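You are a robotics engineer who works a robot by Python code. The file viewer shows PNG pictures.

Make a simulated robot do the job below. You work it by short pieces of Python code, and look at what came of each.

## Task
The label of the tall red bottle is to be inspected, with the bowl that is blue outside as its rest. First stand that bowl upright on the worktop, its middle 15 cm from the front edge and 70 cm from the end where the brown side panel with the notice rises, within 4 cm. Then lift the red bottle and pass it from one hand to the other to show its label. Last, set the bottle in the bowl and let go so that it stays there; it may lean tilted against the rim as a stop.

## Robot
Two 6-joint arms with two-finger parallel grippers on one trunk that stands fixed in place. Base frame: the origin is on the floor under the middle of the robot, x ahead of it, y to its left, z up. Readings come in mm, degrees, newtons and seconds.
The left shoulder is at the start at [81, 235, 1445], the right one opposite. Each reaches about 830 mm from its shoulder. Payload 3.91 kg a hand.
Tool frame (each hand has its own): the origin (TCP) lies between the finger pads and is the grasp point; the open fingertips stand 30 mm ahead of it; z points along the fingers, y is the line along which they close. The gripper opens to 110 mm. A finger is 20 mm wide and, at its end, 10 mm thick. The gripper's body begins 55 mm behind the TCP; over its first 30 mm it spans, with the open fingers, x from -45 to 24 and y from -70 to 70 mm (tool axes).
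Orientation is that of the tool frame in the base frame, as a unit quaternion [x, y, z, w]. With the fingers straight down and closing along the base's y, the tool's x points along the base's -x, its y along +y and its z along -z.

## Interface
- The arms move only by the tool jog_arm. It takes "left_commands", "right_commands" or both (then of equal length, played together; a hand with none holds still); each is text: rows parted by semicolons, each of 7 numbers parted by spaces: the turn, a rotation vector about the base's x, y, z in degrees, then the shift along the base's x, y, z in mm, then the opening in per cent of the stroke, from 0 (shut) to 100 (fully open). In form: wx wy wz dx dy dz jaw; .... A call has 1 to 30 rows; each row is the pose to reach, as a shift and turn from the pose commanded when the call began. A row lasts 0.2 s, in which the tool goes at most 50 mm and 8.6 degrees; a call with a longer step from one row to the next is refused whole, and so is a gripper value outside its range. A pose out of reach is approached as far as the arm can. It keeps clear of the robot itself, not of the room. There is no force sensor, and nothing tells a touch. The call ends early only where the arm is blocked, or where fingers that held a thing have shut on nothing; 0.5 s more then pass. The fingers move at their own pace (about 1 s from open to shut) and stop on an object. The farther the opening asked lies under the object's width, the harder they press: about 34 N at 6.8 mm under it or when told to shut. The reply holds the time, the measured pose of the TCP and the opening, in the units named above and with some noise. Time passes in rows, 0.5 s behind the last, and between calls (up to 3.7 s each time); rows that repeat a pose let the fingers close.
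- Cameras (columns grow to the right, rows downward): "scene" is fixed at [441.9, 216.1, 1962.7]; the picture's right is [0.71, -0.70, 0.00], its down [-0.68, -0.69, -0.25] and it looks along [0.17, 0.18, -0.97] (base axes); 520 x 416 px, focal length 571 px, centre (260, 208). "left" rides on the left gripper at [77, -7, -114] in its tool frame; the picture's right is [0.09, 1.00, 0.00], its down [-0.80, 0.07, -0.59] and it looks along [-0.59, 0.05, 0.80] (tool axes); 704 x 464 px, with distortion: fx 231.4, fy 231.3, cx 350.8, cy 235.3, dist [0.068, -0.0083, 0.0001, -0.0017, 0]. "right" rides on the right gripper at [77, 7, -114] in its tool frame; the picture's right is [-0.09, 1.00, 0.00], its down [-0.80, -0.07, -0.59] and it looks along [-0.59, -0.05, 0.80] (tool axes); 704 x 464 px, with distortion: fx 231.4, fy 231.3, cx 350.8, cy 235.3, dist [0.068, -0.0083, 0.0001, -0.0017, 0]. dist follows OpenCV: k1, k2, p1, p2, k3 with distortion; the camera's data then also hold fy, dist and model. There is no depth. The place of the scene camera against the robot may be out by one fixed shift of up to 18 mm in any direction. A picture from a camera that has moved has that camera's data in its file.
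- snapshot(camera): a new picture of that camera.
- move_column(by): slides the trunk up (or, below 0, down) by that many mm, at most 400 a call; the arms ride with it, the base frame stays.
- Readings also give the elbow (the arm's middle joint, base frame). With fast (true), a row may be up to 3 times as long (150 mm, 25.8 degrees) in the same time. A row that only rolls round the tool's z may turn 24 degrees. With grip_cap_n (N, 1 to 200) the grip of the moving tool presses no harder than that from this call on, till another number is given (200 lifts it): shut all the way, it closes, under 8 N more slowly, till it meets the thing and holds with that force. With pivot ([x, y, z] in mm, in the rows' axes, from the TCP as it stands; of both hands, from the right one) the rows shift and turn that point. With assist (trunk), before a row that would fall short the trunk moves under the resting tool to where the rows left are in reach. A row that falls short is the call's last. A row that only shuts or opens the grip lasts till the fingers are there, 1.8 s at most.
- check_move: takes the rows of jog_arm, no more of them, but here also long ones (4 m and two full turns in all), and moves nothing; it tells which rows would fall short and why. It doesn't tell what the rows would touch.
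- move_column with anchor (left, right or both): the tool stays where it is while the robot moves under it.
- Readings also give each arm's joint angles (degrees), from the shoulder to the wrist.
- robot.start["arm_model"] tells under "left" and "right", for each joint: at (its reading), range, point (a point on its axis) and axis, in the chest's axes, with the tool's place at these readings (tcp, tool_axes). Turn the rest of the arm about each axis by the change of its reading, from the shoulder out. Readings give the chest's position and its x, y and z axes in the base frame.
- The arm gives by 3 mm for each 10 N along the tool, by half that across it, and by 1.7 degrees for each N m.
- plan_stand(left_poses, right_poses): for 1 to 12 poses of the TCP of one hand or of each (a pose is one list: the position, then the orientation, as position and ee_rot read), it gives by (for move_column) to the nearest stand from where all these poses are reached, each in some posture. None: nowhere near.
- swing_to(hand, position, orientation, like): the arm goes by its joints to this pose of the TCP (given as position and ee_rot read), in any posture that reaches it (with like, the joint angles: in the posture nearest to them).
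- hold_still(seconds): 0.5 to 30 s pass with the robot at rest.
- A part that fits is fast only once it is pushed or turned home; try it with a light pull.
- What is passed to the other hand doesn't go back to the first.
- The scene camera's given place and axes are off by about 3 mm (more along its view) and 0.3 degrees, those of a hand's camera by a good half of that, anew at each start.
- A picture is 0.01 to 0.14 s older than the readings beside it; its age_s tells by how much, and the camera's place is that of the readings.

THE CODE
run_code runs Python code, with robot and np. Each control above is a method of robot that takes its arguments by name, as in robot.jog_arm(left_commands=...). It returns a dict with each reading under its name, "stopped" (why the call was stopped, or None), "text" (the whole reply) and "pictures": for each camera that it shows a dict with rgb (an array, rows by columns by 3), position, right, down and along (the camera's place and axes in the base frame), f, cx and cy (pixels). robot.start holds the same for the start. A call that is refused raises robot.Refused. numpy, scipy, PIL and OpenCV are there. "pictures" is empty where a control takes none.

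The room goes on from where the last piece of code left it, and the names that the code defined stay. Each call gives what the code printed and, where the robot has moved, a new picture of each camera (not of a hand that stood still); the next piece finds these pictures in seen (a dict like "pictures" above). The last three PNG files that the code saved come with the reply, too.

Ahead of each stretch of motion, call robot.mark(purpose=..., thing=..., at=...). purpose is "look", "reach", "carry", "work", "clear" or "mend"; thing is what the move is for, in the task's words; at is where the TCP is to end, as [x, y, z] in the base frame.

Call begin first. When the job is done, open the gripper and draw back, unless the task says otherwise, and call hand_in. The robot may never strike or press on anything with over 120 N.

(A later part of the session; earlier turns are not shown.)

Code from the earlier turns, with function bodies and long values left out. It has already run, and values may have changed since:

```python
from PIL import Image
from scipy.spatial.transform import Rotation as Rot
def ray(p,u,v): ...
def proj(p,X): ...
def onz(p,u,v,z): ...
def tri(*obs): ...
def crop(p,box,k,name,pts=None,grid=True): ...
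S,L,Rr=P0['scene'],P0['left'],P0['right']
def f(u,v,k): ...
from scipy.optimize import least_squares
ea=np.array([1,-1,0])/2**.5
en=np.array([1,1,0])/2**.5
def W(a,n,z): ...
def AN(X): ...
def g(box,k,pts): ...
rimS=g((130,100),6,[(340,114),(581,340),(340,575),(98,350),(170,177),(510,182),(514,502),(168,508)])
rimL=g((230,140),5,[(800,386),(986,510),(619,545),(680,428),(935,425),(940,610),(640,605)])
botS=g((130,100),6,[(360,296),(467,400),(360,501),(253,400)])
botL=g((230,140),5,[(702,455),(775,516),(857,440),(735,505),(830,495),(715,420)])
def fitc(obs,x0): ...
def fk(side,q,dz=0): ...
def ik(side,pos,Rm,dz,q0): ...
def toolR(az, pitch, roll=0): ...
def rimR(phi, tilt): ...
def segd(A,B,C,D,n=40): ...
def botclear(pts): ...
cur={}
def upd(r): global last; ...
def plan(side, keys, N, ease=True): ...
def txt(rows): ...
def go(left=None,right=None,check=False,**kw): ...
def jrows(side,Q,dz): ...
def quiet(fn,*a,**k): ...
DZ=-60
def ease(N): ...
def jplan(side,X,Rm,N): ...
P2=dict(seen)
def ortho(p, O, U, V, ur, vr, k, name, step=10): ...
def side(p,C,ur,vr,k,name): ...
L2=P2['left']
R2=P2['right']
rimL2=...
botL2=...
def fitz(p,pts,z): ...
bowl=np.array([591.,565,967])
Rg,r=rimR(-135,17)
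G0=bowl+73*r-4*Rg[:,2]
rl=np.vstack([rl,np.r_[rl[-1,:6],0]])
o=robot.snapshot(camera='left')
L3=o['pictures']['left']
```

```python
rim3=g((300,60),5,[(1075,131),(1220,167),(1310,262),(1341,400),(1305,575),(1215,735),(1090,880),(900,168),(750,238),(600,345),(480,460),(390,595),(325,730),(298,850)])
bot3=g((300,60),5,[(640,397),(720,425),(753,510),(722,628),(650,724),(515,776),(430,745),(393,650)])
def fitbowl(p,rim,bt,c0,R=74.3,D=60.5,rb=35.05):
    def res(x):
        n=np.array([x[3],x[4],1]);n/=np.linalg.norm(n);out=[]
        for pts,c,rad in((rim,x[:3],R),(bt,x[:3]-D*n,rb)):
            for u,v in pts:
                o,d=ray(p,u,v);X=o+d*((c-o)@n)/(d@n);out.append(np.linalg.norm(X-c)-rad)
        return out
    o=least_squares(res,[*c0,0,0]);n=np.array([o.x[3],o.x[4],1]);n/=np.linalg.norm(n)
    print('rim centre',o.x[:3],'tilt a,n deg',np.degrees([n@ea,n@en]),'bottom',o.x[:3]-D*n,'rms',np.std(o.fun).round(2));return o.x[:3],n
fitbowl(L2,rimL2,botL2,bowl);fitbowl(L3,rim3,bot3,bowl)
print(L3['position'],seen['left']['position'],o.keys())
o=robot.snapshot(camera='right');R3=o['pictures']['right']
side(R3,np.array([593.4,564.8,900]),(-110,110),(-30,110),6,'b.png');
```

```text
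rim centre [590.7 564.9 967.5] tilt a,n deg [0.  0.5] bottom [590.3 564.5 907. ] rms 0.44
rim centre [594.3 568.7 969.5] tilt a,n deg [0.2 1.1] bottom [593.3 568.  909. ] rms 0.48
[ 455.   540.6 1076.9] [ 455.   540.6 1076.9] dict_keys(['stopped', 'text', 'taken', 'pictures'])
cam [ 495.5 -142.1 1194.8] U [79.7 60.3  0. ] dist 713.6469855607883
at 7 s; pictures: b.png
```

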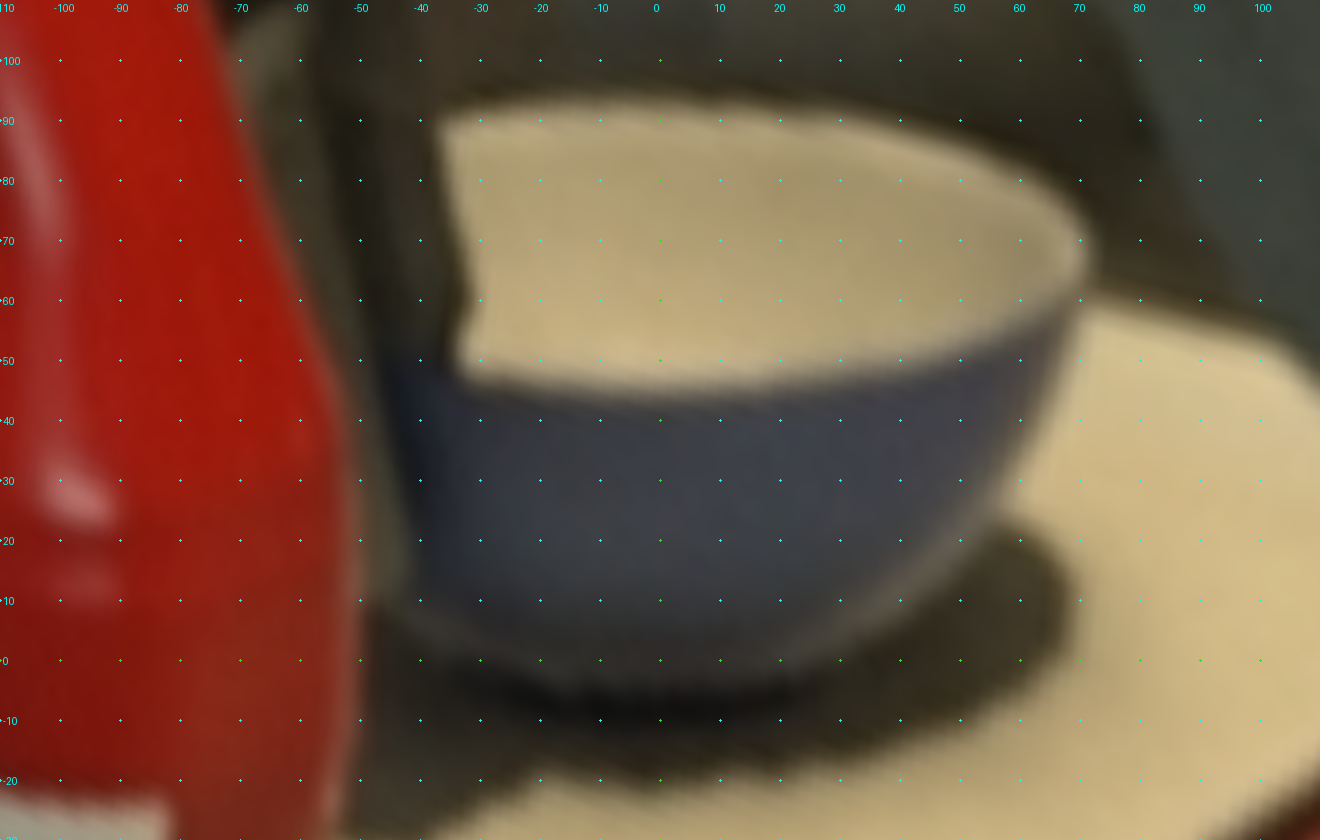

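```python
goal=W(360,676,895)
Ggrasp=dict(cur['left'])
offc=np.array([594.3,568.7,0])-cur['left']['p']*[1,1,0]
G1=goal-offc;G1[2]=967
print(G1)
robot.mark(purpose='carry',thing='bowl that is blue outside',at=[round(float(x)) for x in G1])
p=cur['left']['p']
rl=plan('left',[(.5,p+[0,0,55],None,0),(1,p+W(15,8,110),None,0)],7)
go(rl);
```

```text
[678.7 170.5 967. ]
left max step 0.0 deg 21.5 mm
t: 9.0
left_position: [552.0, 509.2, 1081.2]
left_ee_rot: [0.377, 0.915, 0.135, 0.056]
left_opening: 0.1
left_joint angles: [25.3, 44.6, 0.0, 85.9, 32.1, -99.7, -44.8]
left_elbow: [232.7, 467.4, 1173.2]
right_position: [583.8, -39.2, 1168.6]
right_ee_rot: [-0.404, 0.831, 0.166, 0.344]
right_opening: 110.0
right_joint angles: [33.8, -6.6, 0.0, 105.3, 24.9, -100.3, -28.5]
right_elbow: [286.8, -175.2, 1104.2]
left joints allow a turn about the tool's z of: [120.0, -210.0]
trunk travel left (down, up): [-880.0, 60.0]
chest position: [6.4, 2.6, 1383.4]
chest axes: [[1.0, 0.0, -0.0043], [0.0, 1.0, -0.0017], [0.0043, 0.0017, 1.0]]
stopped in row 7 (left hand): the held thing left the tool; the commanded pose is now the measured one
at 9 s; pictures: scene, left
```

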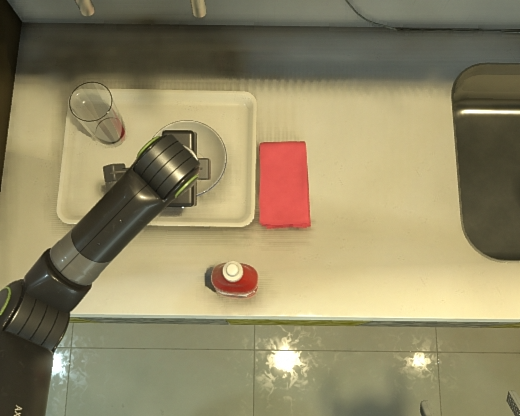

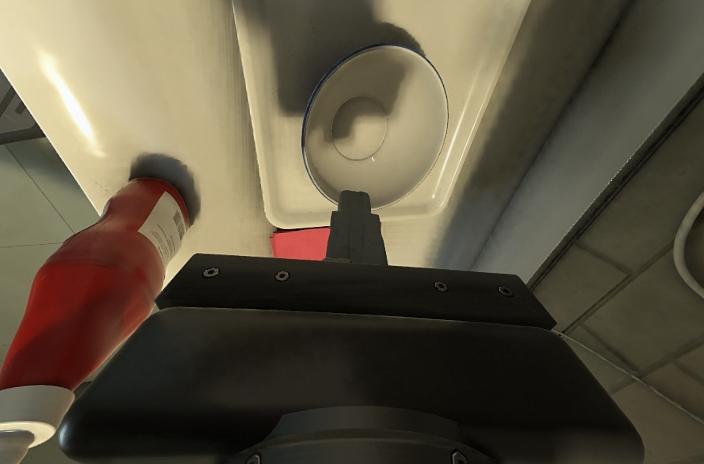

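```python
P4=dict(seen);L4=P4['left']
crop(L4,(280,25,470,225),6,'a.png')
R4=robot.snapshot(camera='right')['pictures']['right']
side(R4,np.array([593.4,564.8,900]),(-110,110),(-30,110),6,'b.png');
a=np.hstack([P2['scene']['rgb'][60:310,40:320],P4['scene']['rgb'][60:310,40:320]])
Image.fromarray(a).resize((a.shape[1]*3,a.shape[0]*3),Image.BICUBIC).save('c.png')
```

```text
cam [ 495.7 -142.1 1194.8] U [79.7 60.4  0. ] dist 713.619576525196
at 9 s; pictures: a.png, b.png, c.png
```

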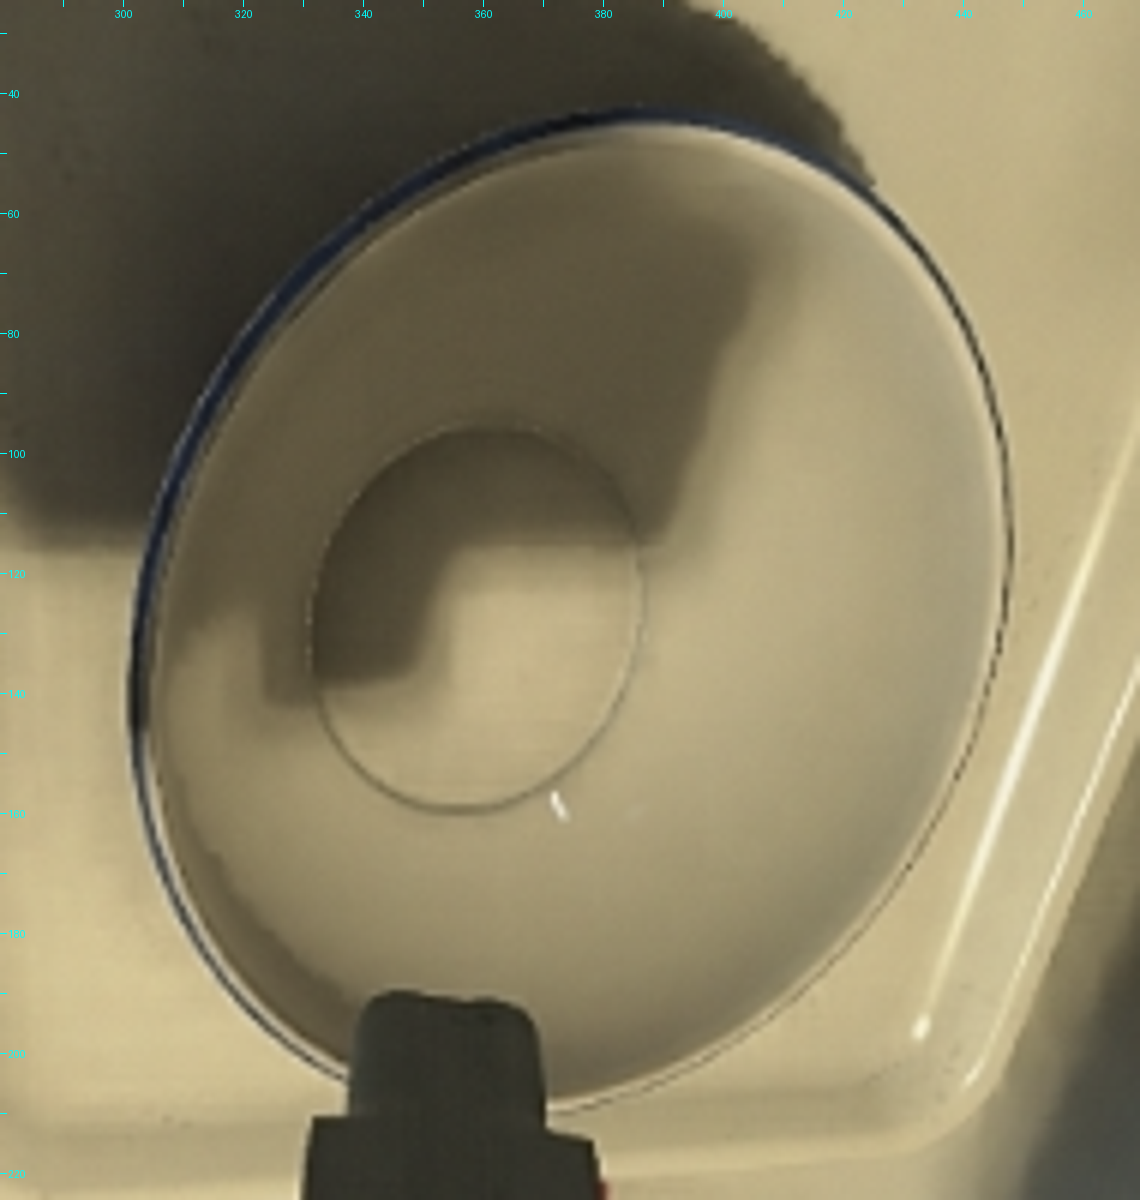

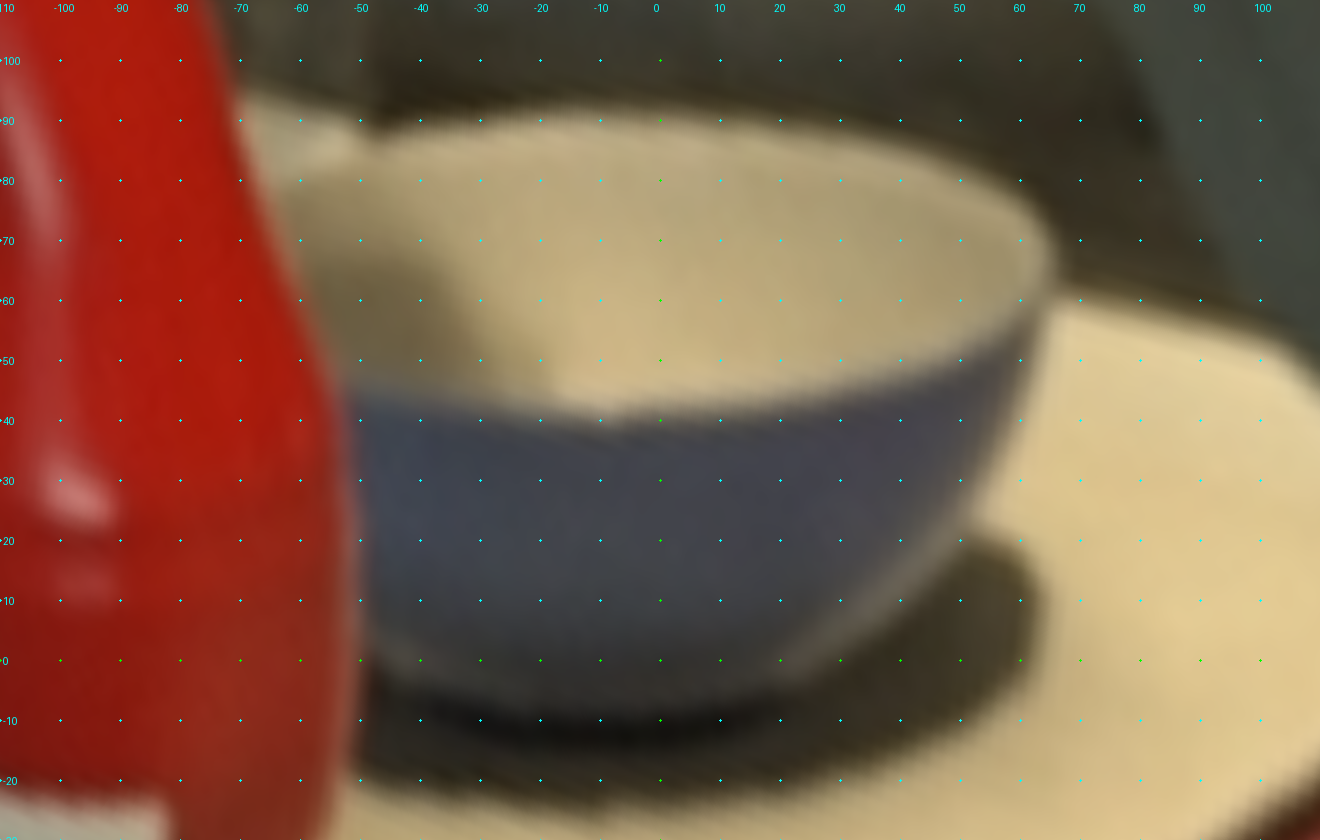

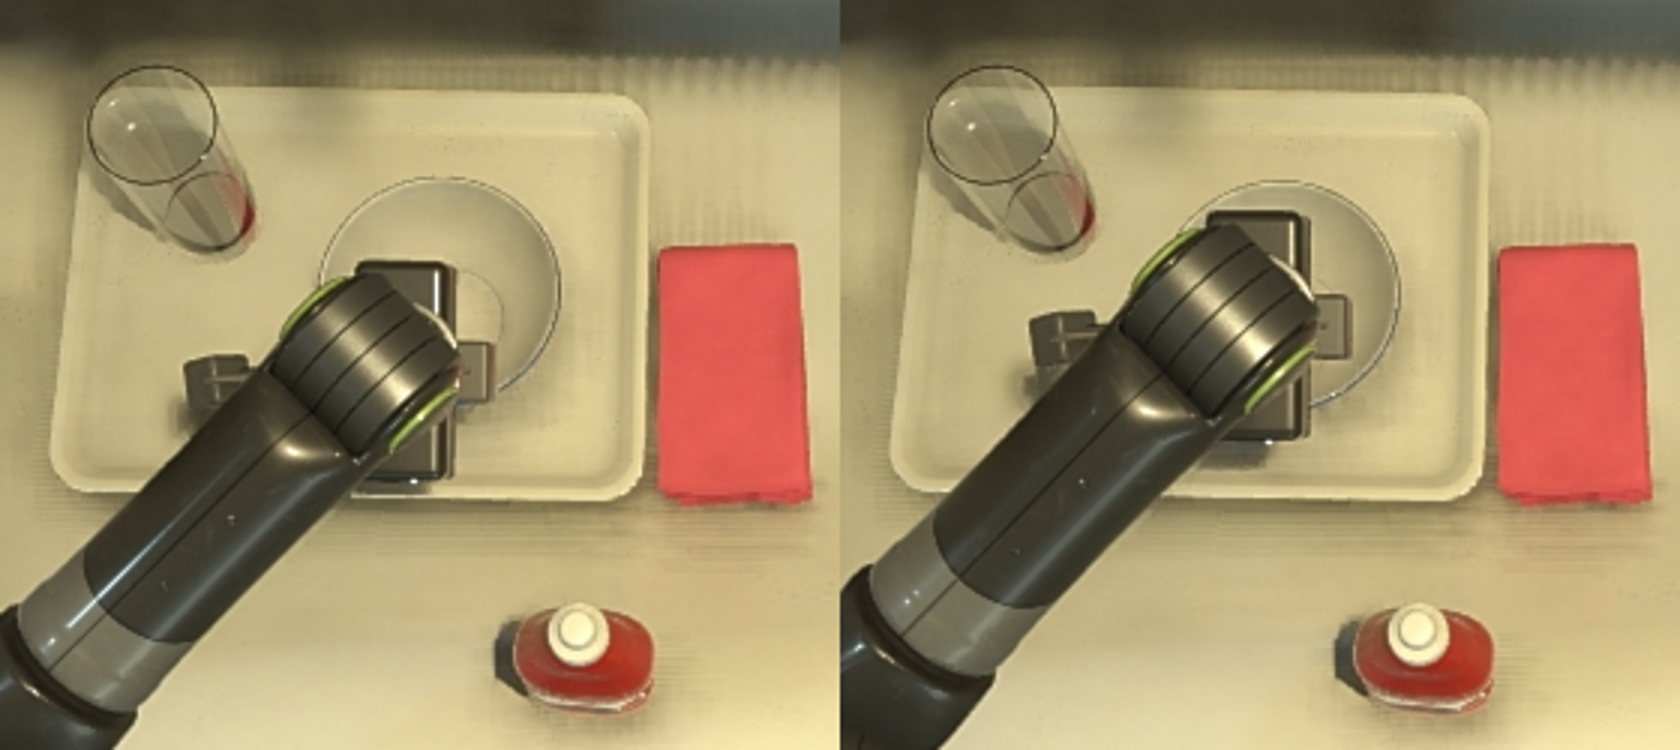

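```python
rim4=g((280,25),6,[(650,123),(800,157),(910,243),(985,385),(1011,550),(975,740),(880,905),(750,1030),(600,1103),(300,1052),(200,920),(150,720),(168,555),(250,370),(370,232),(500,152)])
bot4=g((280,25),6,[(485,425),(590,470),(644,590),(615,715),(545,790),(455,812),(360,770),(309,650),(335,530),(400,455)])
c,n=fitbowl(L4,rim4,bot4,bowl);print(fitz(L4,rim4,967))
bowl=np.array([c[0],c[1],967])
assert np.linalg.norm(bowl-[590,563,967])<6
Rg,r=rimR(-135,19)
G0=bowl+73.5*r+2*Rg[:,2]
robot.mark(purpose='mend',thing='bowl that is blue outside',at=[round(float(x)) for x in G0])
rl=plan('left',[(.62,G0-42*Rg[:,2]-2*r,Rg,None),(1,G0,Rg,None)],9);rl[:,6]=32
rl=np.vstack([rl]+[np.r_[rl[-1,:6],0]]*6)
print(G0);go(rl);
L5=robot.snapshot(camera='left')['pictures']['left'];crop(L5,(300,60,590,290),5,'a.png')
```

```text
rim centre [589.4 562.6 967.7] tilt a,n deg [-0.5  0.6] bottom [589.3 561.8 907.3] rms 0.48
(array([589.6, 562.5,  74.4]), 0.51)
left max step 0.6 deg 18.4 mm
[537.9 511.1 965.1]
t: 12.7
left_position: [537.8, 512.6, 966.0]
left_ee_rot: [0.375, 0.912, 0.153, 0.063]
left_opening: 11.2
left_joint angles: [17.6, 37.0, 0.0, 78.2, 23.2, -83.3, -47.6]
left_elbow: [201.7, 440.7, 1123.9]
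right_position: [583.7, -39.1, 1168.6]
right_ee_rot: [-0.404, 0.831, 0.166, 0.344]
right_opening: 110.0
right_joint angles: [33.8, -6.6, 0.0, 105.2, 25.0, -100.3, -28.5]
right_elbow: [286.8, -175.2, 1104.2]
left joints allow a turn about the tool's z of: [120.0, -220.0]
trunk travel left (down, up): [-880.0, 60.0]
chest position: [6.1, 2.7, 1383.4]
chest axes: [[1.0, 0.0, -0.004], [0.0, 1.0, -0.0018], [0.004, 0.0018, 1.0]]
at 13 s; pictures: scene, left, a.png
```

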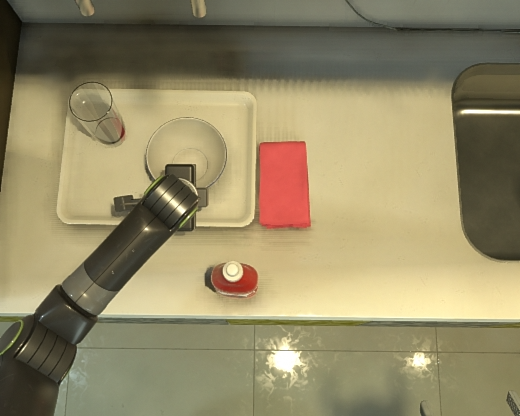

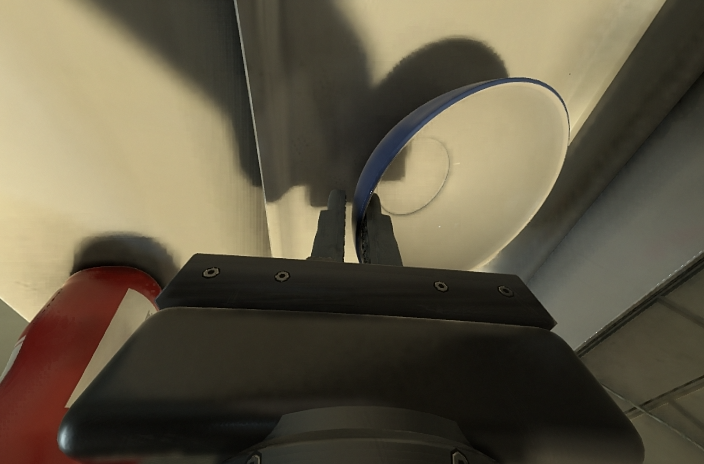

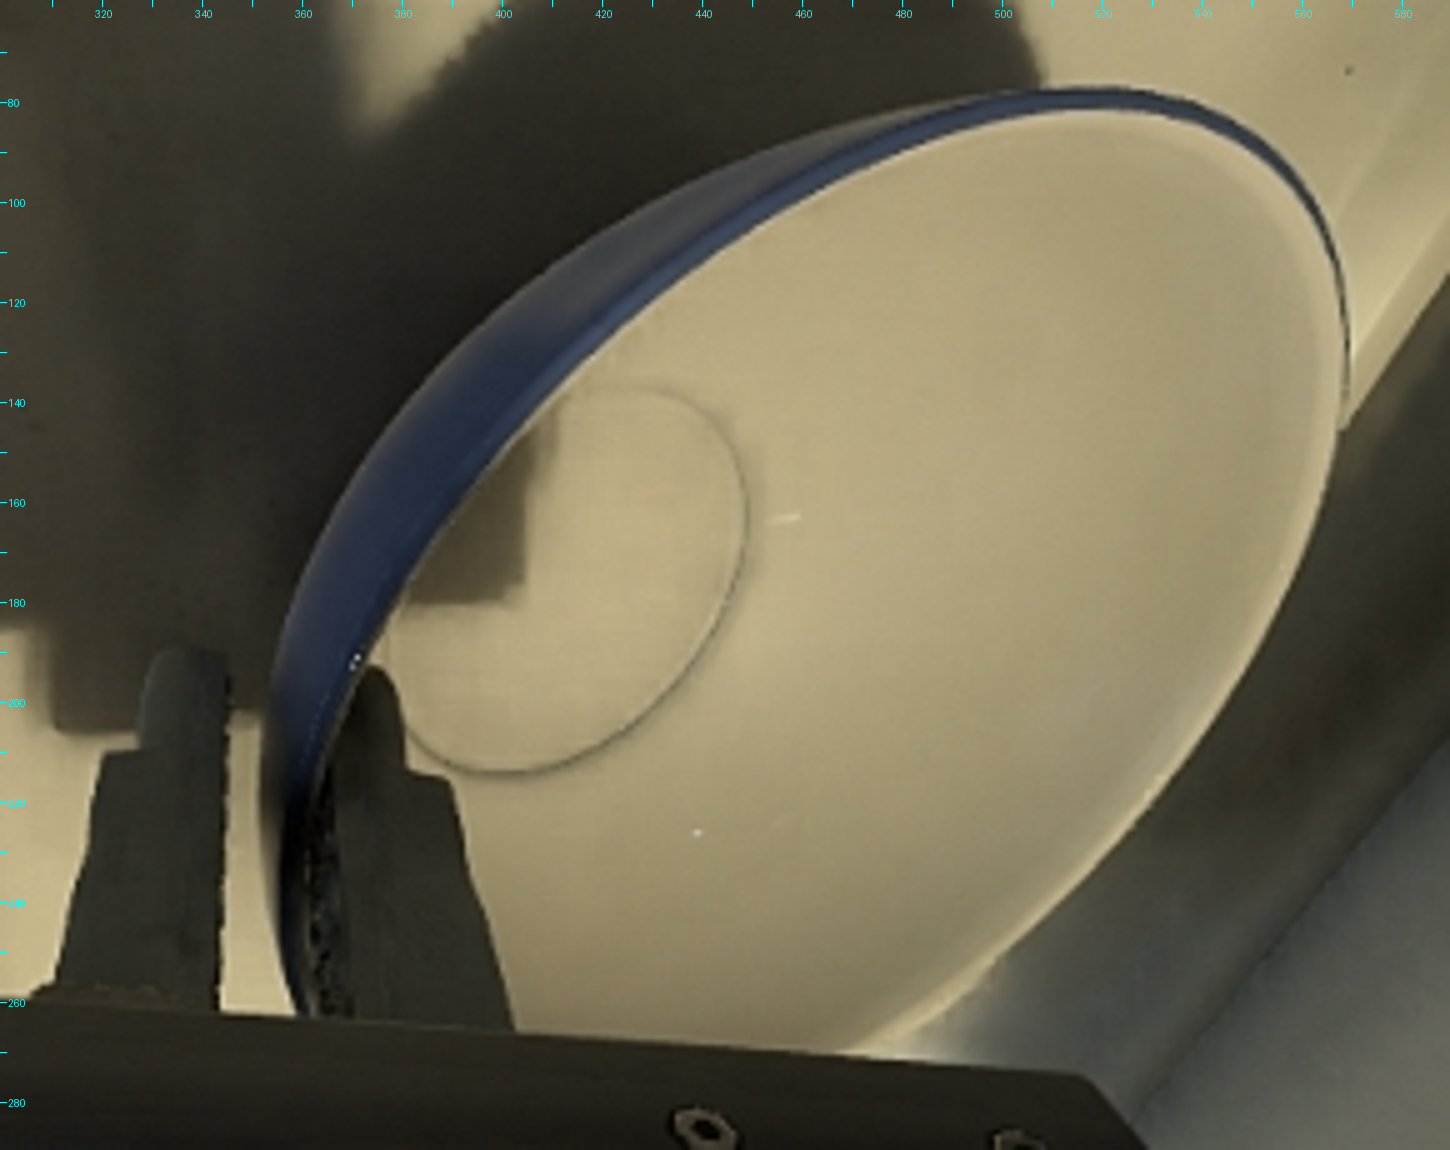

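```python
rim5=g((300,60),5,[(1100,109),(1240,150),(1315,235),(1346,370),(1305,570),(1215,725),(1090,875),(900,153),(750,230),(600,348),(480,470),(390,610),(330,735),(302,860)])
bot5=g((300,60),5,[(630,386),(712,412),(747,510),(715,625),(640,721),(505,774),(425,747),(388,650)])
def inbowl(st,c,n):
    rad=-en-(-en@n)*n;rad/=np.linalg.norm(rad)
    for nm,sg in(('outer',-1),('inner',1)):
        print(nm,[np.array([(X-c)@rad,(X-c)@n]) for X in[st['p']+sg*st['o']/2*st['R'][:,1]+k*st['R'][:,2] for k in(0,15,30)]])
c3,n3=fitbowl(L3,rim3,bot3,bowl);inbowl(Ggrasp,c3,n3)
c5,n5=fitbowl(L5,rim5,bot5,bowl);inbowl(cur['left'],c5,n5)
G5=dict(cur['left'])
R5=robot.snapshot(camera='right')['pictures']['right']
side(R5,np.array([593.4,564.8,900]),(-110,110),(-30,110),6,'b.png');
```

```text
rim centre [594.3 568.7 969.5] tilt a,n deg [0.2 1.1] bottom [593.3 568.  909. ] rms 0.48
outer [array([80.1, -2.3]), array([ 75.5, -16.6]), array([ 70.9, -30.8])]
inner [array([71. ,  0.7]), array([ 66.4, -13.6]), array([ 61.8, -27.9])]
rim centre [593.3 566.5 971.1] tilt a,n deg [0.3 0.4] bottom [592.7 566.4 910.6] rms 0.46
outer [array([82.6, -7.5]), array([ 77.6, -21.7]), array([ 72.6, -35.8])]
inner [array([72. , -3.8]), array([ 67. , -17.9]), array([ 62. , -32.1])]
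cam [ 495.6 -142.1 1194.9] U [79.7 60.4  0. ] dist 713.6332741681822
at 13 s; pictures: b.png
```

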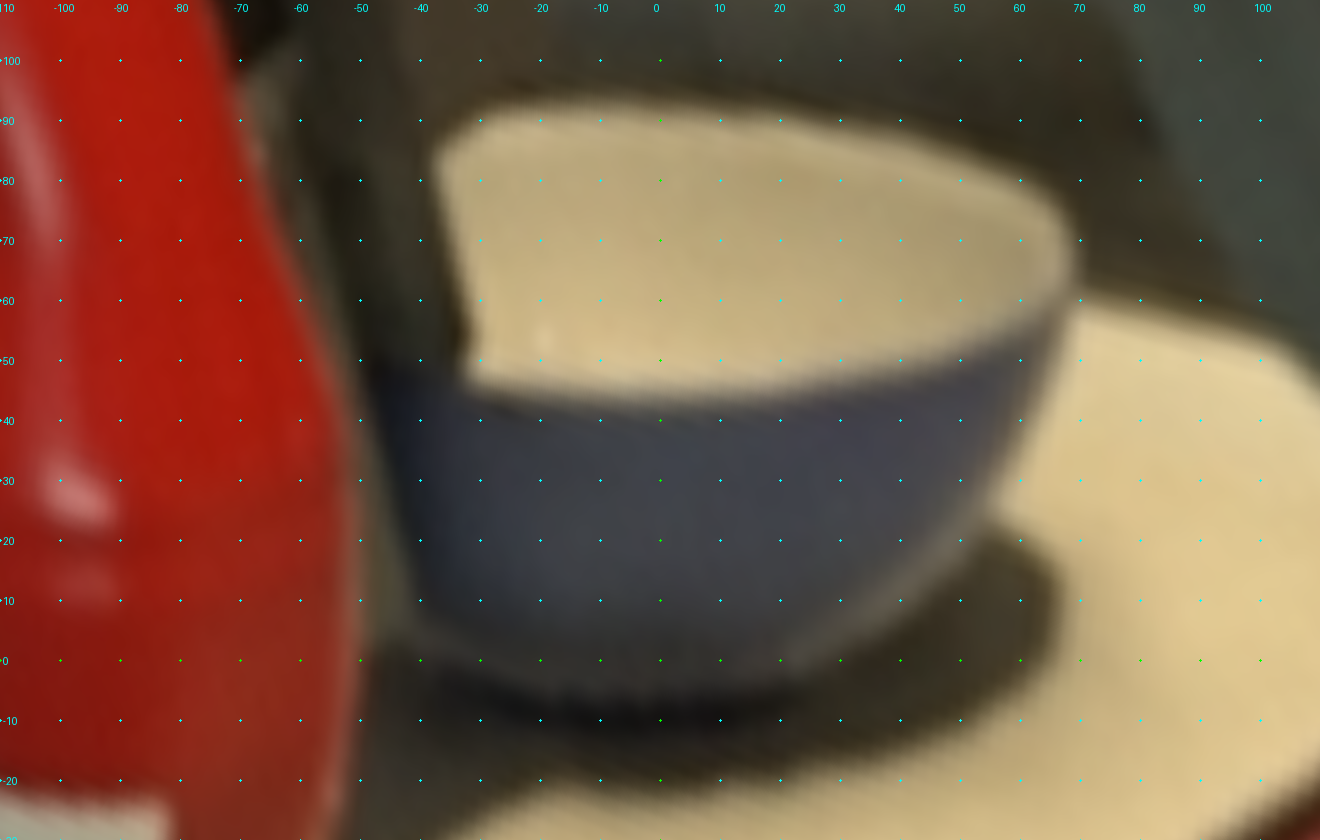

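```python
robot.mark(purpose='carry',thing='bowl that is blue outside',at=[round(float(x)) for x in G1])
rl=np.array([[0,0,0,0,0,z,0] for z in(3,7,11,15)],float)
go(rl);
L6=robot.snapshot(camera='left')['pictures']['left'];crop(L6,(300,60,590,290),5,'a.png',pts=rim5+bot5)
R6=robot.snapshot(camera='right')['pictures']['right']
side(R6,np.array([593.4,564.8,900]),(-110,110),(-30,130),6,'b.png');
```

```text
t: 14.0
left_position: [539.4, 511.0, 980.0]
left_ee_rot: [0.377, 0.912, 0.149, 0.063]
left_opening: 11.2
left_joint angles: [18.0, 38.1, 0.0, 80.3, 24.5, -85.8, -47.0]
left_elbow: [205.1, 444.7, 1130.6]
right_position: [583.8, -39.0, 1168.5]
right_ee_rot: [-0.405, 0.831, 0.167, 0.343]
right_opening: 110.0
right_joint angles: [33.8, -6.6, 0.0, 105.3, 25.0, -100.3, -28.5]
right_elbow: [286.8, -175.2, 1104.2]
left joints allow a turn about the tool's z of: [120.0, -220.0]
trunk travel left (down, up): [-880.0, 60.0]
chest position: [6.6, 3.1, 1383.4]
chest axes: [[1.0, 0.0, -0.0044], [0.0, 1.0, -0.0021], [0.0044, 0.0021, 1.0]]
cam [ 495.7 -141.9 1194.8] U [79.7 60.4  0. ] dist 713.4214602883767
at 14 s; pictures: scene, left, a.png, b.png
```

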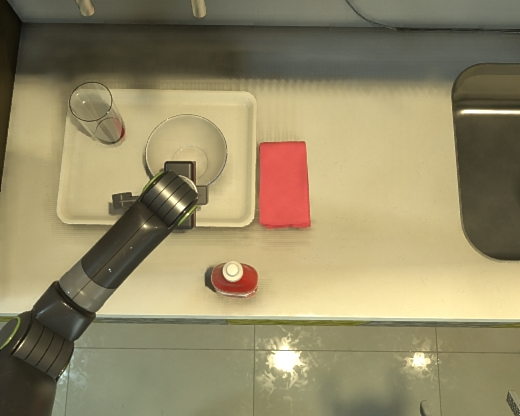

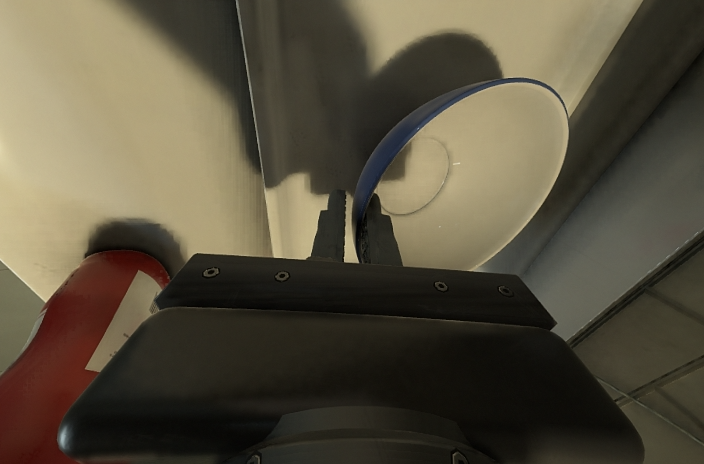

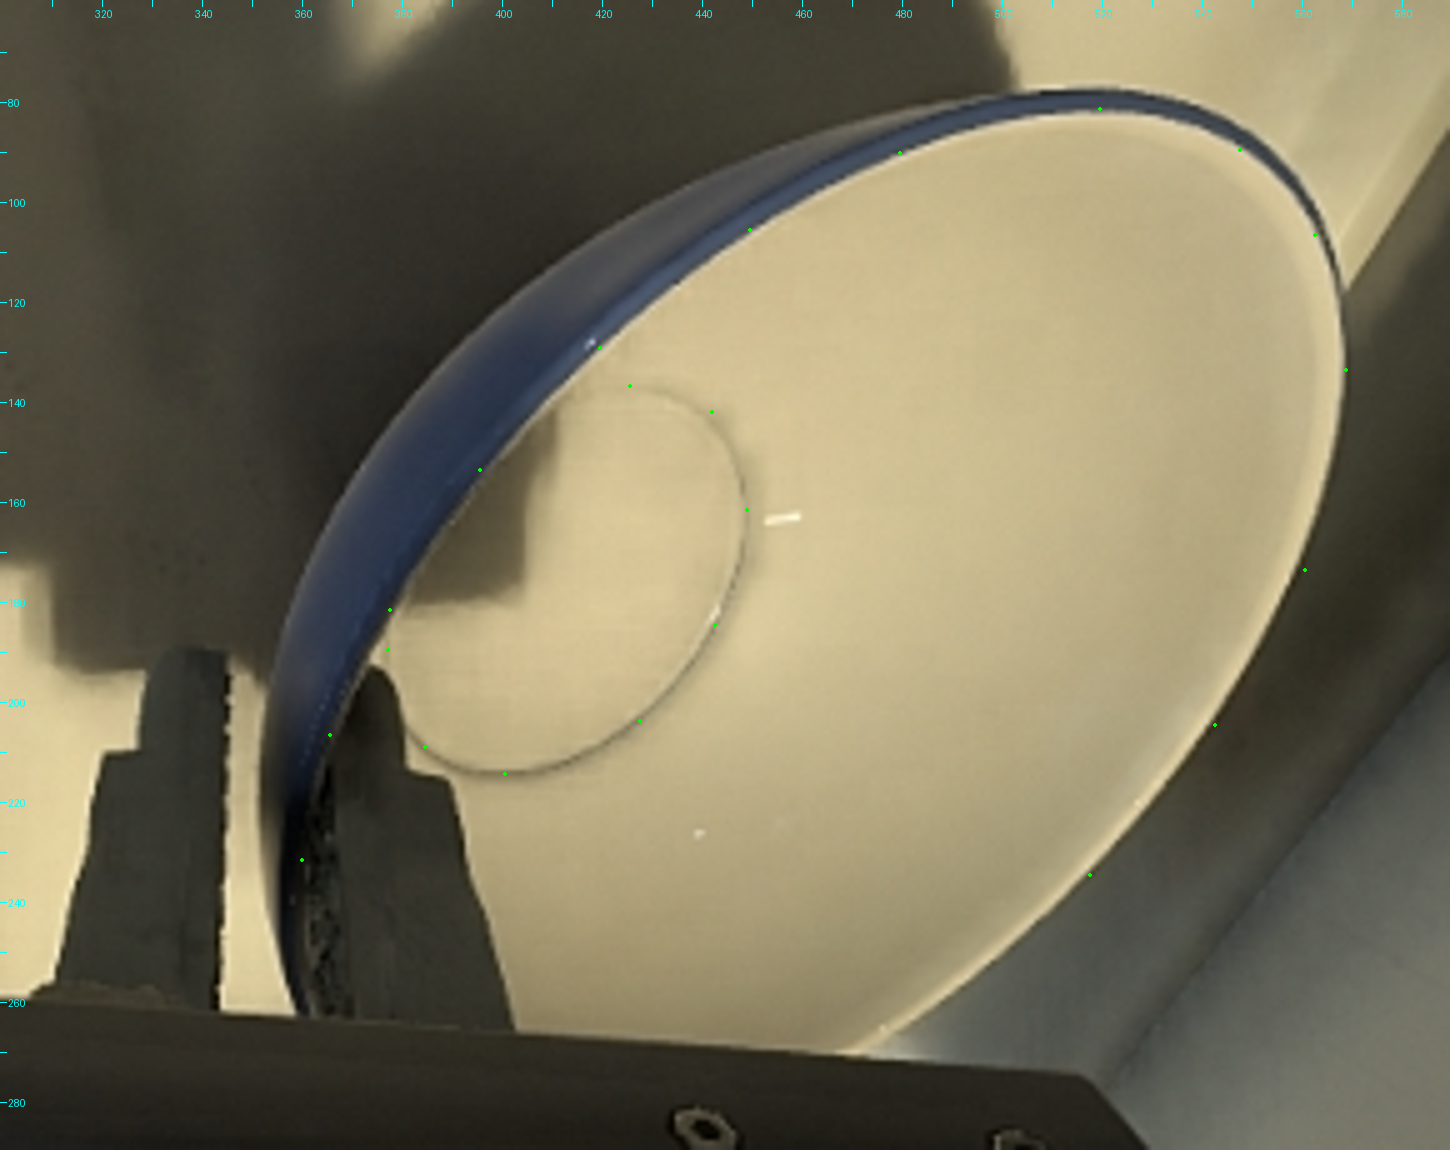

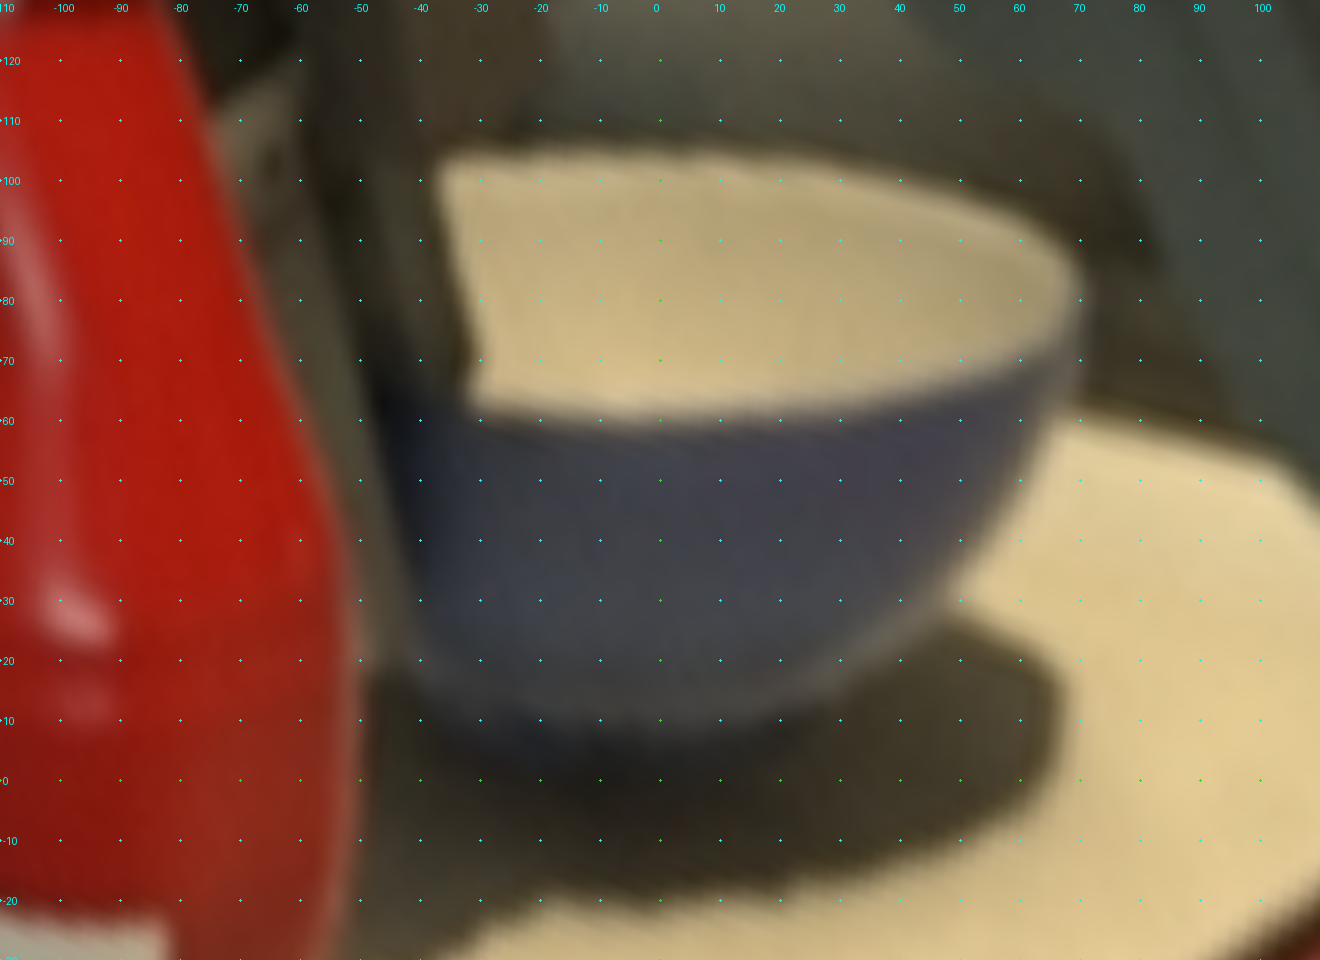

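```python
bot=W(113,583,895)
goal=W(359,677,895)
G1=W(359,677-77,960.5)
def rowsclear(sd,rows):
    q=cur[sd]['q'];p0,R0,_=fk(sd,q,DZ);out=[]
    for rw in rows:
        q,e=ik(sd,p0+rw[3:6],Rot.from_rotvec(rw[:3],degrees=True).as_matrix()@R0,DZ,q);pts=fk(sd,q,DZ)[2]
        out.append((round(botclear(pts)),round(float(e)),round(q[5])))
    return out
rl=plan('left',[(.17,W(45,748,1045),None,0),(.40,W(170,745,1080),None,0),(.62,W(298,686,1060),None,0),(.85,W(356,606,995),Rg,0),(1,G1+[0,0,6],Rg,0)],25)
rl=np.vstack([rl,rl[-1]+[0,0,0,0,0,-3,0],rl[-1]+[0,0,0,0,0,-6,0]])
cl=rowsclear('left',rl);print(cl)
c=go(rl,check=True)
if 'every row' in c['text'] and min(x[0] for x in cl)>65:
    robot.mark(purpose='carry',thing='bowl that is blue outside',at=[round(float(x)) for x in G1])
    go(rl)
    L7=robot.snapshot(camera='left')['pictures']['left'];crop(L7,(300,60,590,290),5,'a.png',pts=rim5+bot5)
    R7=robot.snapshot(camera='right')['pictures']['right']
    side(R7,goal.copy(),(-110,110),(-50,130),6,'b.png');
```

```text
left max step 0.1 deg 39.2 mm
[(125, 0, -87), (128, 0, -88), (131, 0, -90), (135, 0, -92), (137, 0, -94), (138, 0, -95), (134, 0, -97), (124, 0, -99), (109, 0, -100), (93, 0, -100), (81, 0, -100), (74, 0, -99), (77, 0, -98), (90, 0, -96), (104, 0, -96), (119, 0, -94), (135, 0, -93), (148, 0, -91), (156, 0, -89), (159, 0, -87), (160, 0, -86), (161, 0, -85), (161, 0, -84), (161, 0, -84), (161, 0, -83), (161, 0, -83), (161, 0, -82)]
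every row is in reach
t: 19.9
left_position: [678.5, 171.1, 961.9]
left_ee_rot: [0.379, 0.91, 0.155, 0.066]
left_opening: 11.2
left_joint angles: [45.2, -3.0, 0.0, 49.3, -14.6, -81.7, -32.1]
left_elbow: [341.2, 187.7, 1147.6]
right_position: [583.6, -41.3, 1168.2]
right_ee_rot: [-0.404, 0.831, 0.166, 0.344]
right_opening: 110.0
right_joint angles: [33.7, -6.8, 0.0, 105.4, 24.7, -100.4, -28.5]
right_elbow: [286.2, -174.1, 1103.6]
left joints allow a turn about the tool's z of: [140.0, -200.0]
trunk travel left (down, up): [-880.0, 60.0]
chest position: [7.8, 0.1, 1384.1]
chest axes: [[1.0, -0.0001, -0.0047], [0.0001, 1.0, -0.0001], [0.0047, 0.0001, 1.0]]
cam [ 494.1 -144.  1193.6] U [97.8 21.   0. ] dist 439.22897344958335
at 20 s; pictures: scene, left, a.png, b.png
```

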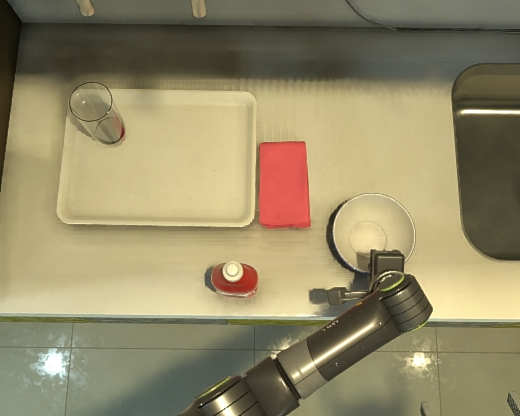

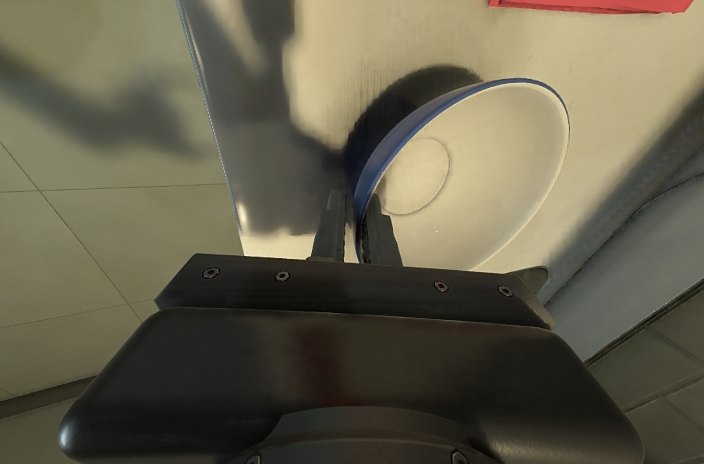

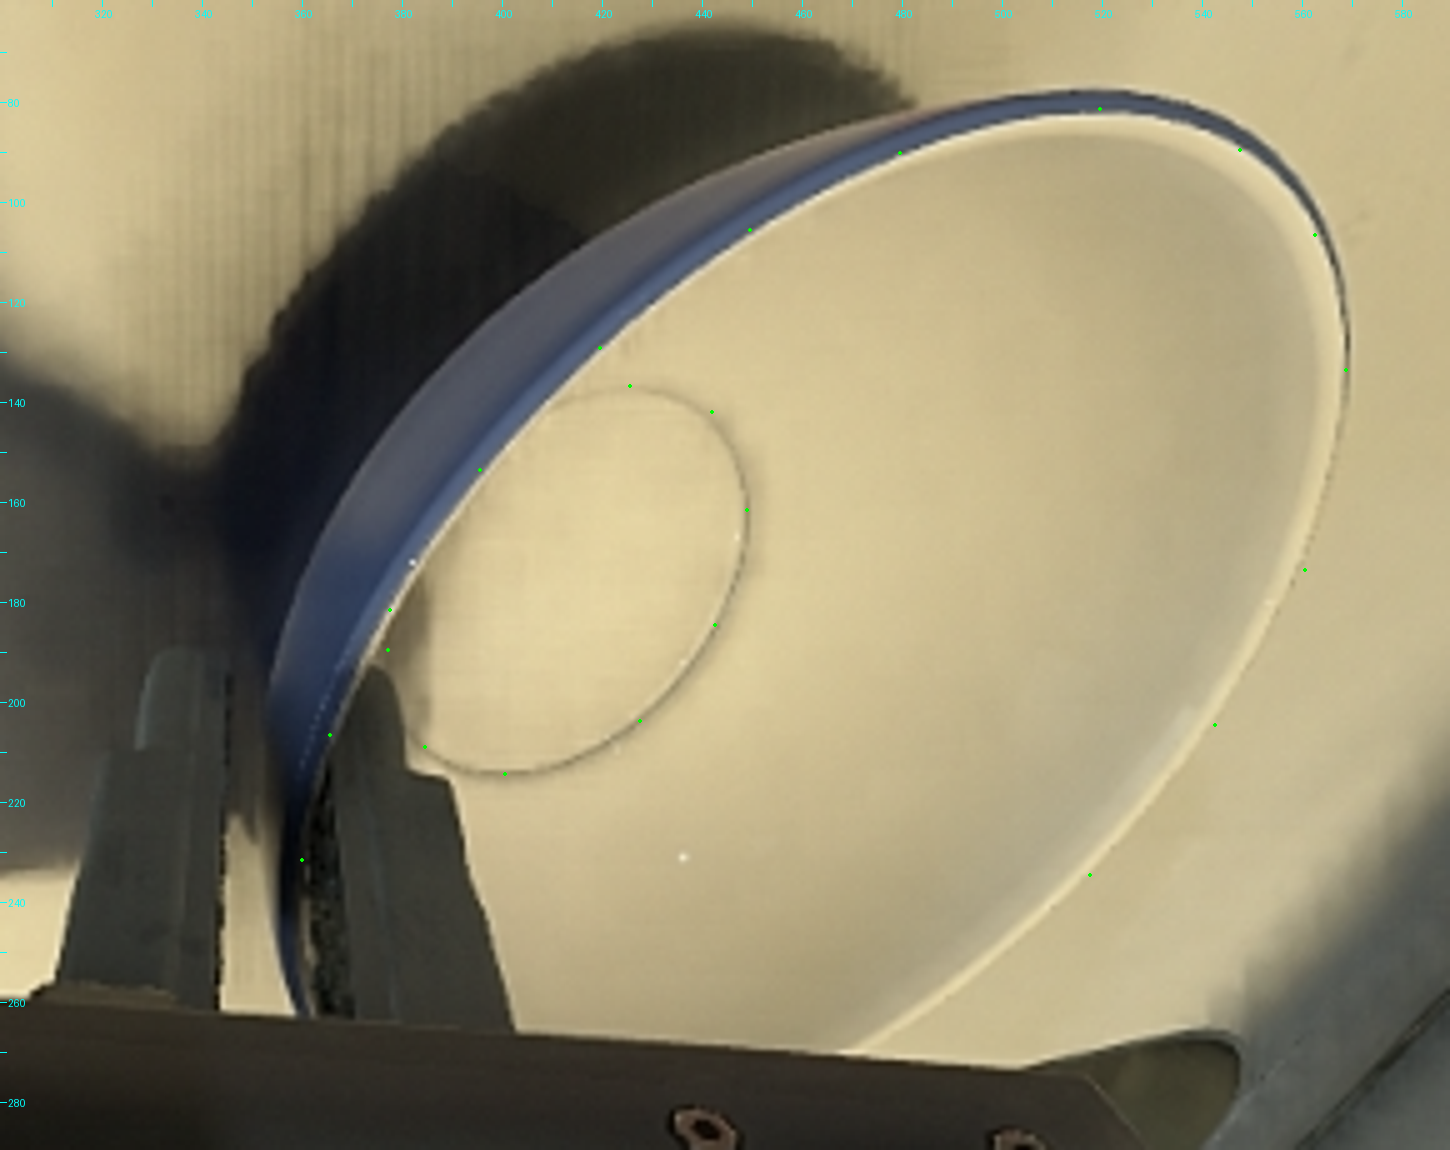

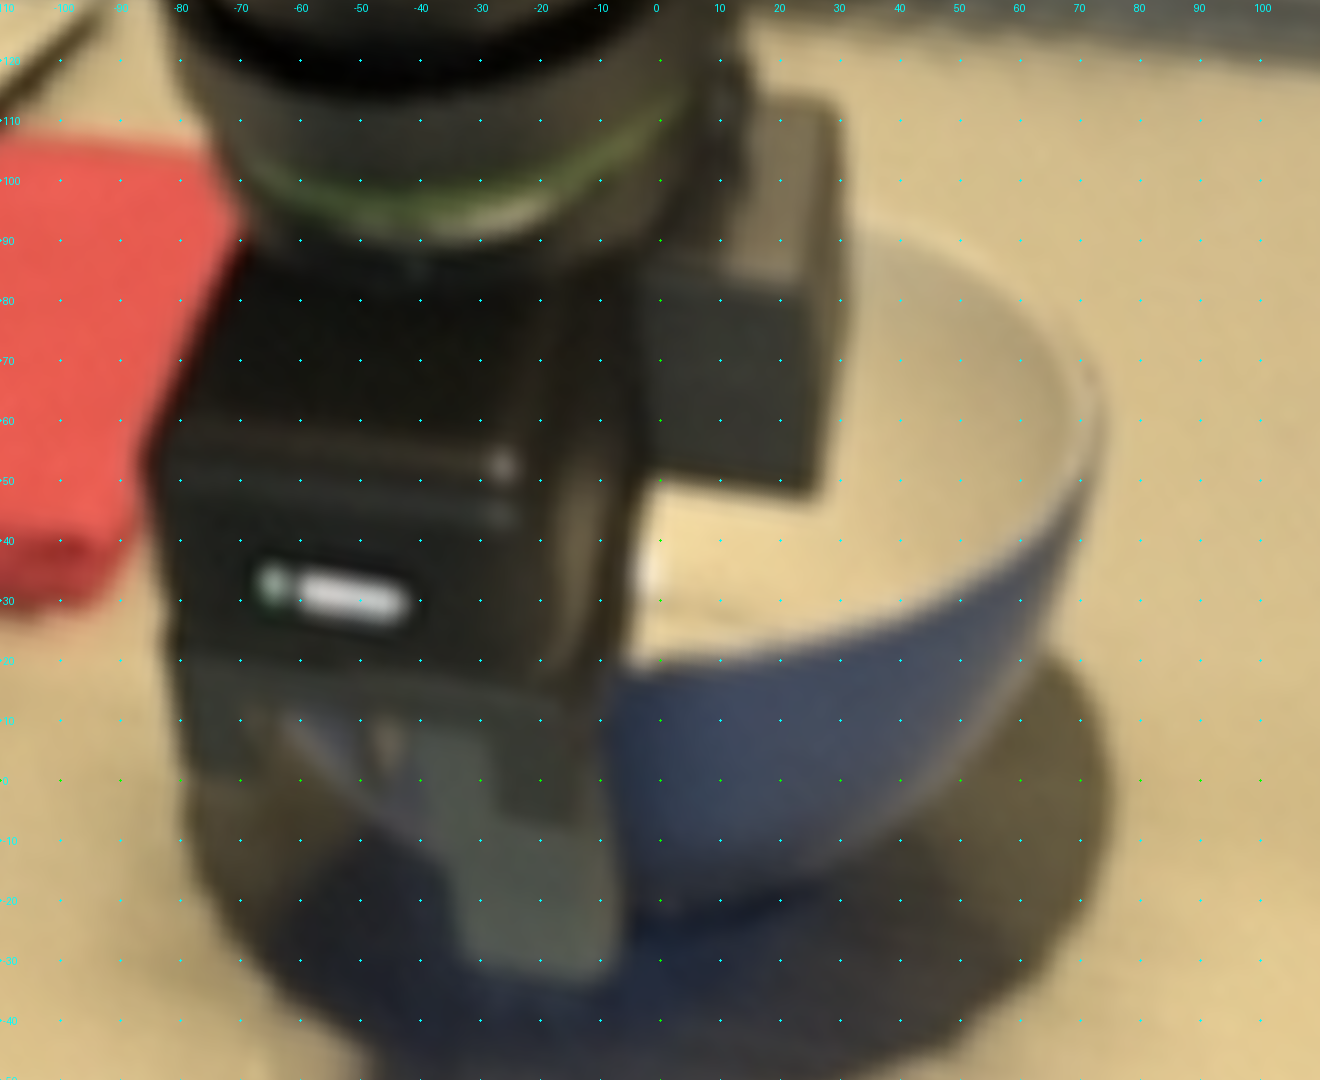

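```python
bot=W(113,583,895)
ims=[side(p,bot.copy(),(-60,60),(-40,250),4,'t.png') for p in(R2,L4,L2)]
Image.fromarray(np.hstack([np.array(i) for i in ims])).save('a.png')
S7=robot.snapshot(camera='scene')['pictures']['scene']
acc=np.mean([robot.snapshot(camera='scene')['pictures']['scene']['rgb'] for _ in range(4)],0).astype('u1');S7=dict(S7,rgb=acc)
ims=[ortho(S7,bot+[0,0,h],ea,en,(-60,60),(-50,50),6,'t.png') for h in(120,213)]
Image.fromarray(np.hstack([np.array(i) for i in ims])).save('b.png')
import os;os.remove('t.png')
```

```text
cam [ 495.6 -142.2 1194.9] U [70.2 71.2 -0. ] dist 474.5527548494663
cam [ 471.5  534.9 1188.5] U [-63.2 -77.5   0. ] dist 203.60930306867718
cam [ 455.4  536.4 1150. ] U [-57.1 -82.1   0. ] dist 207.34198617059533
at 20 s; pictures: a.png, b.png
```

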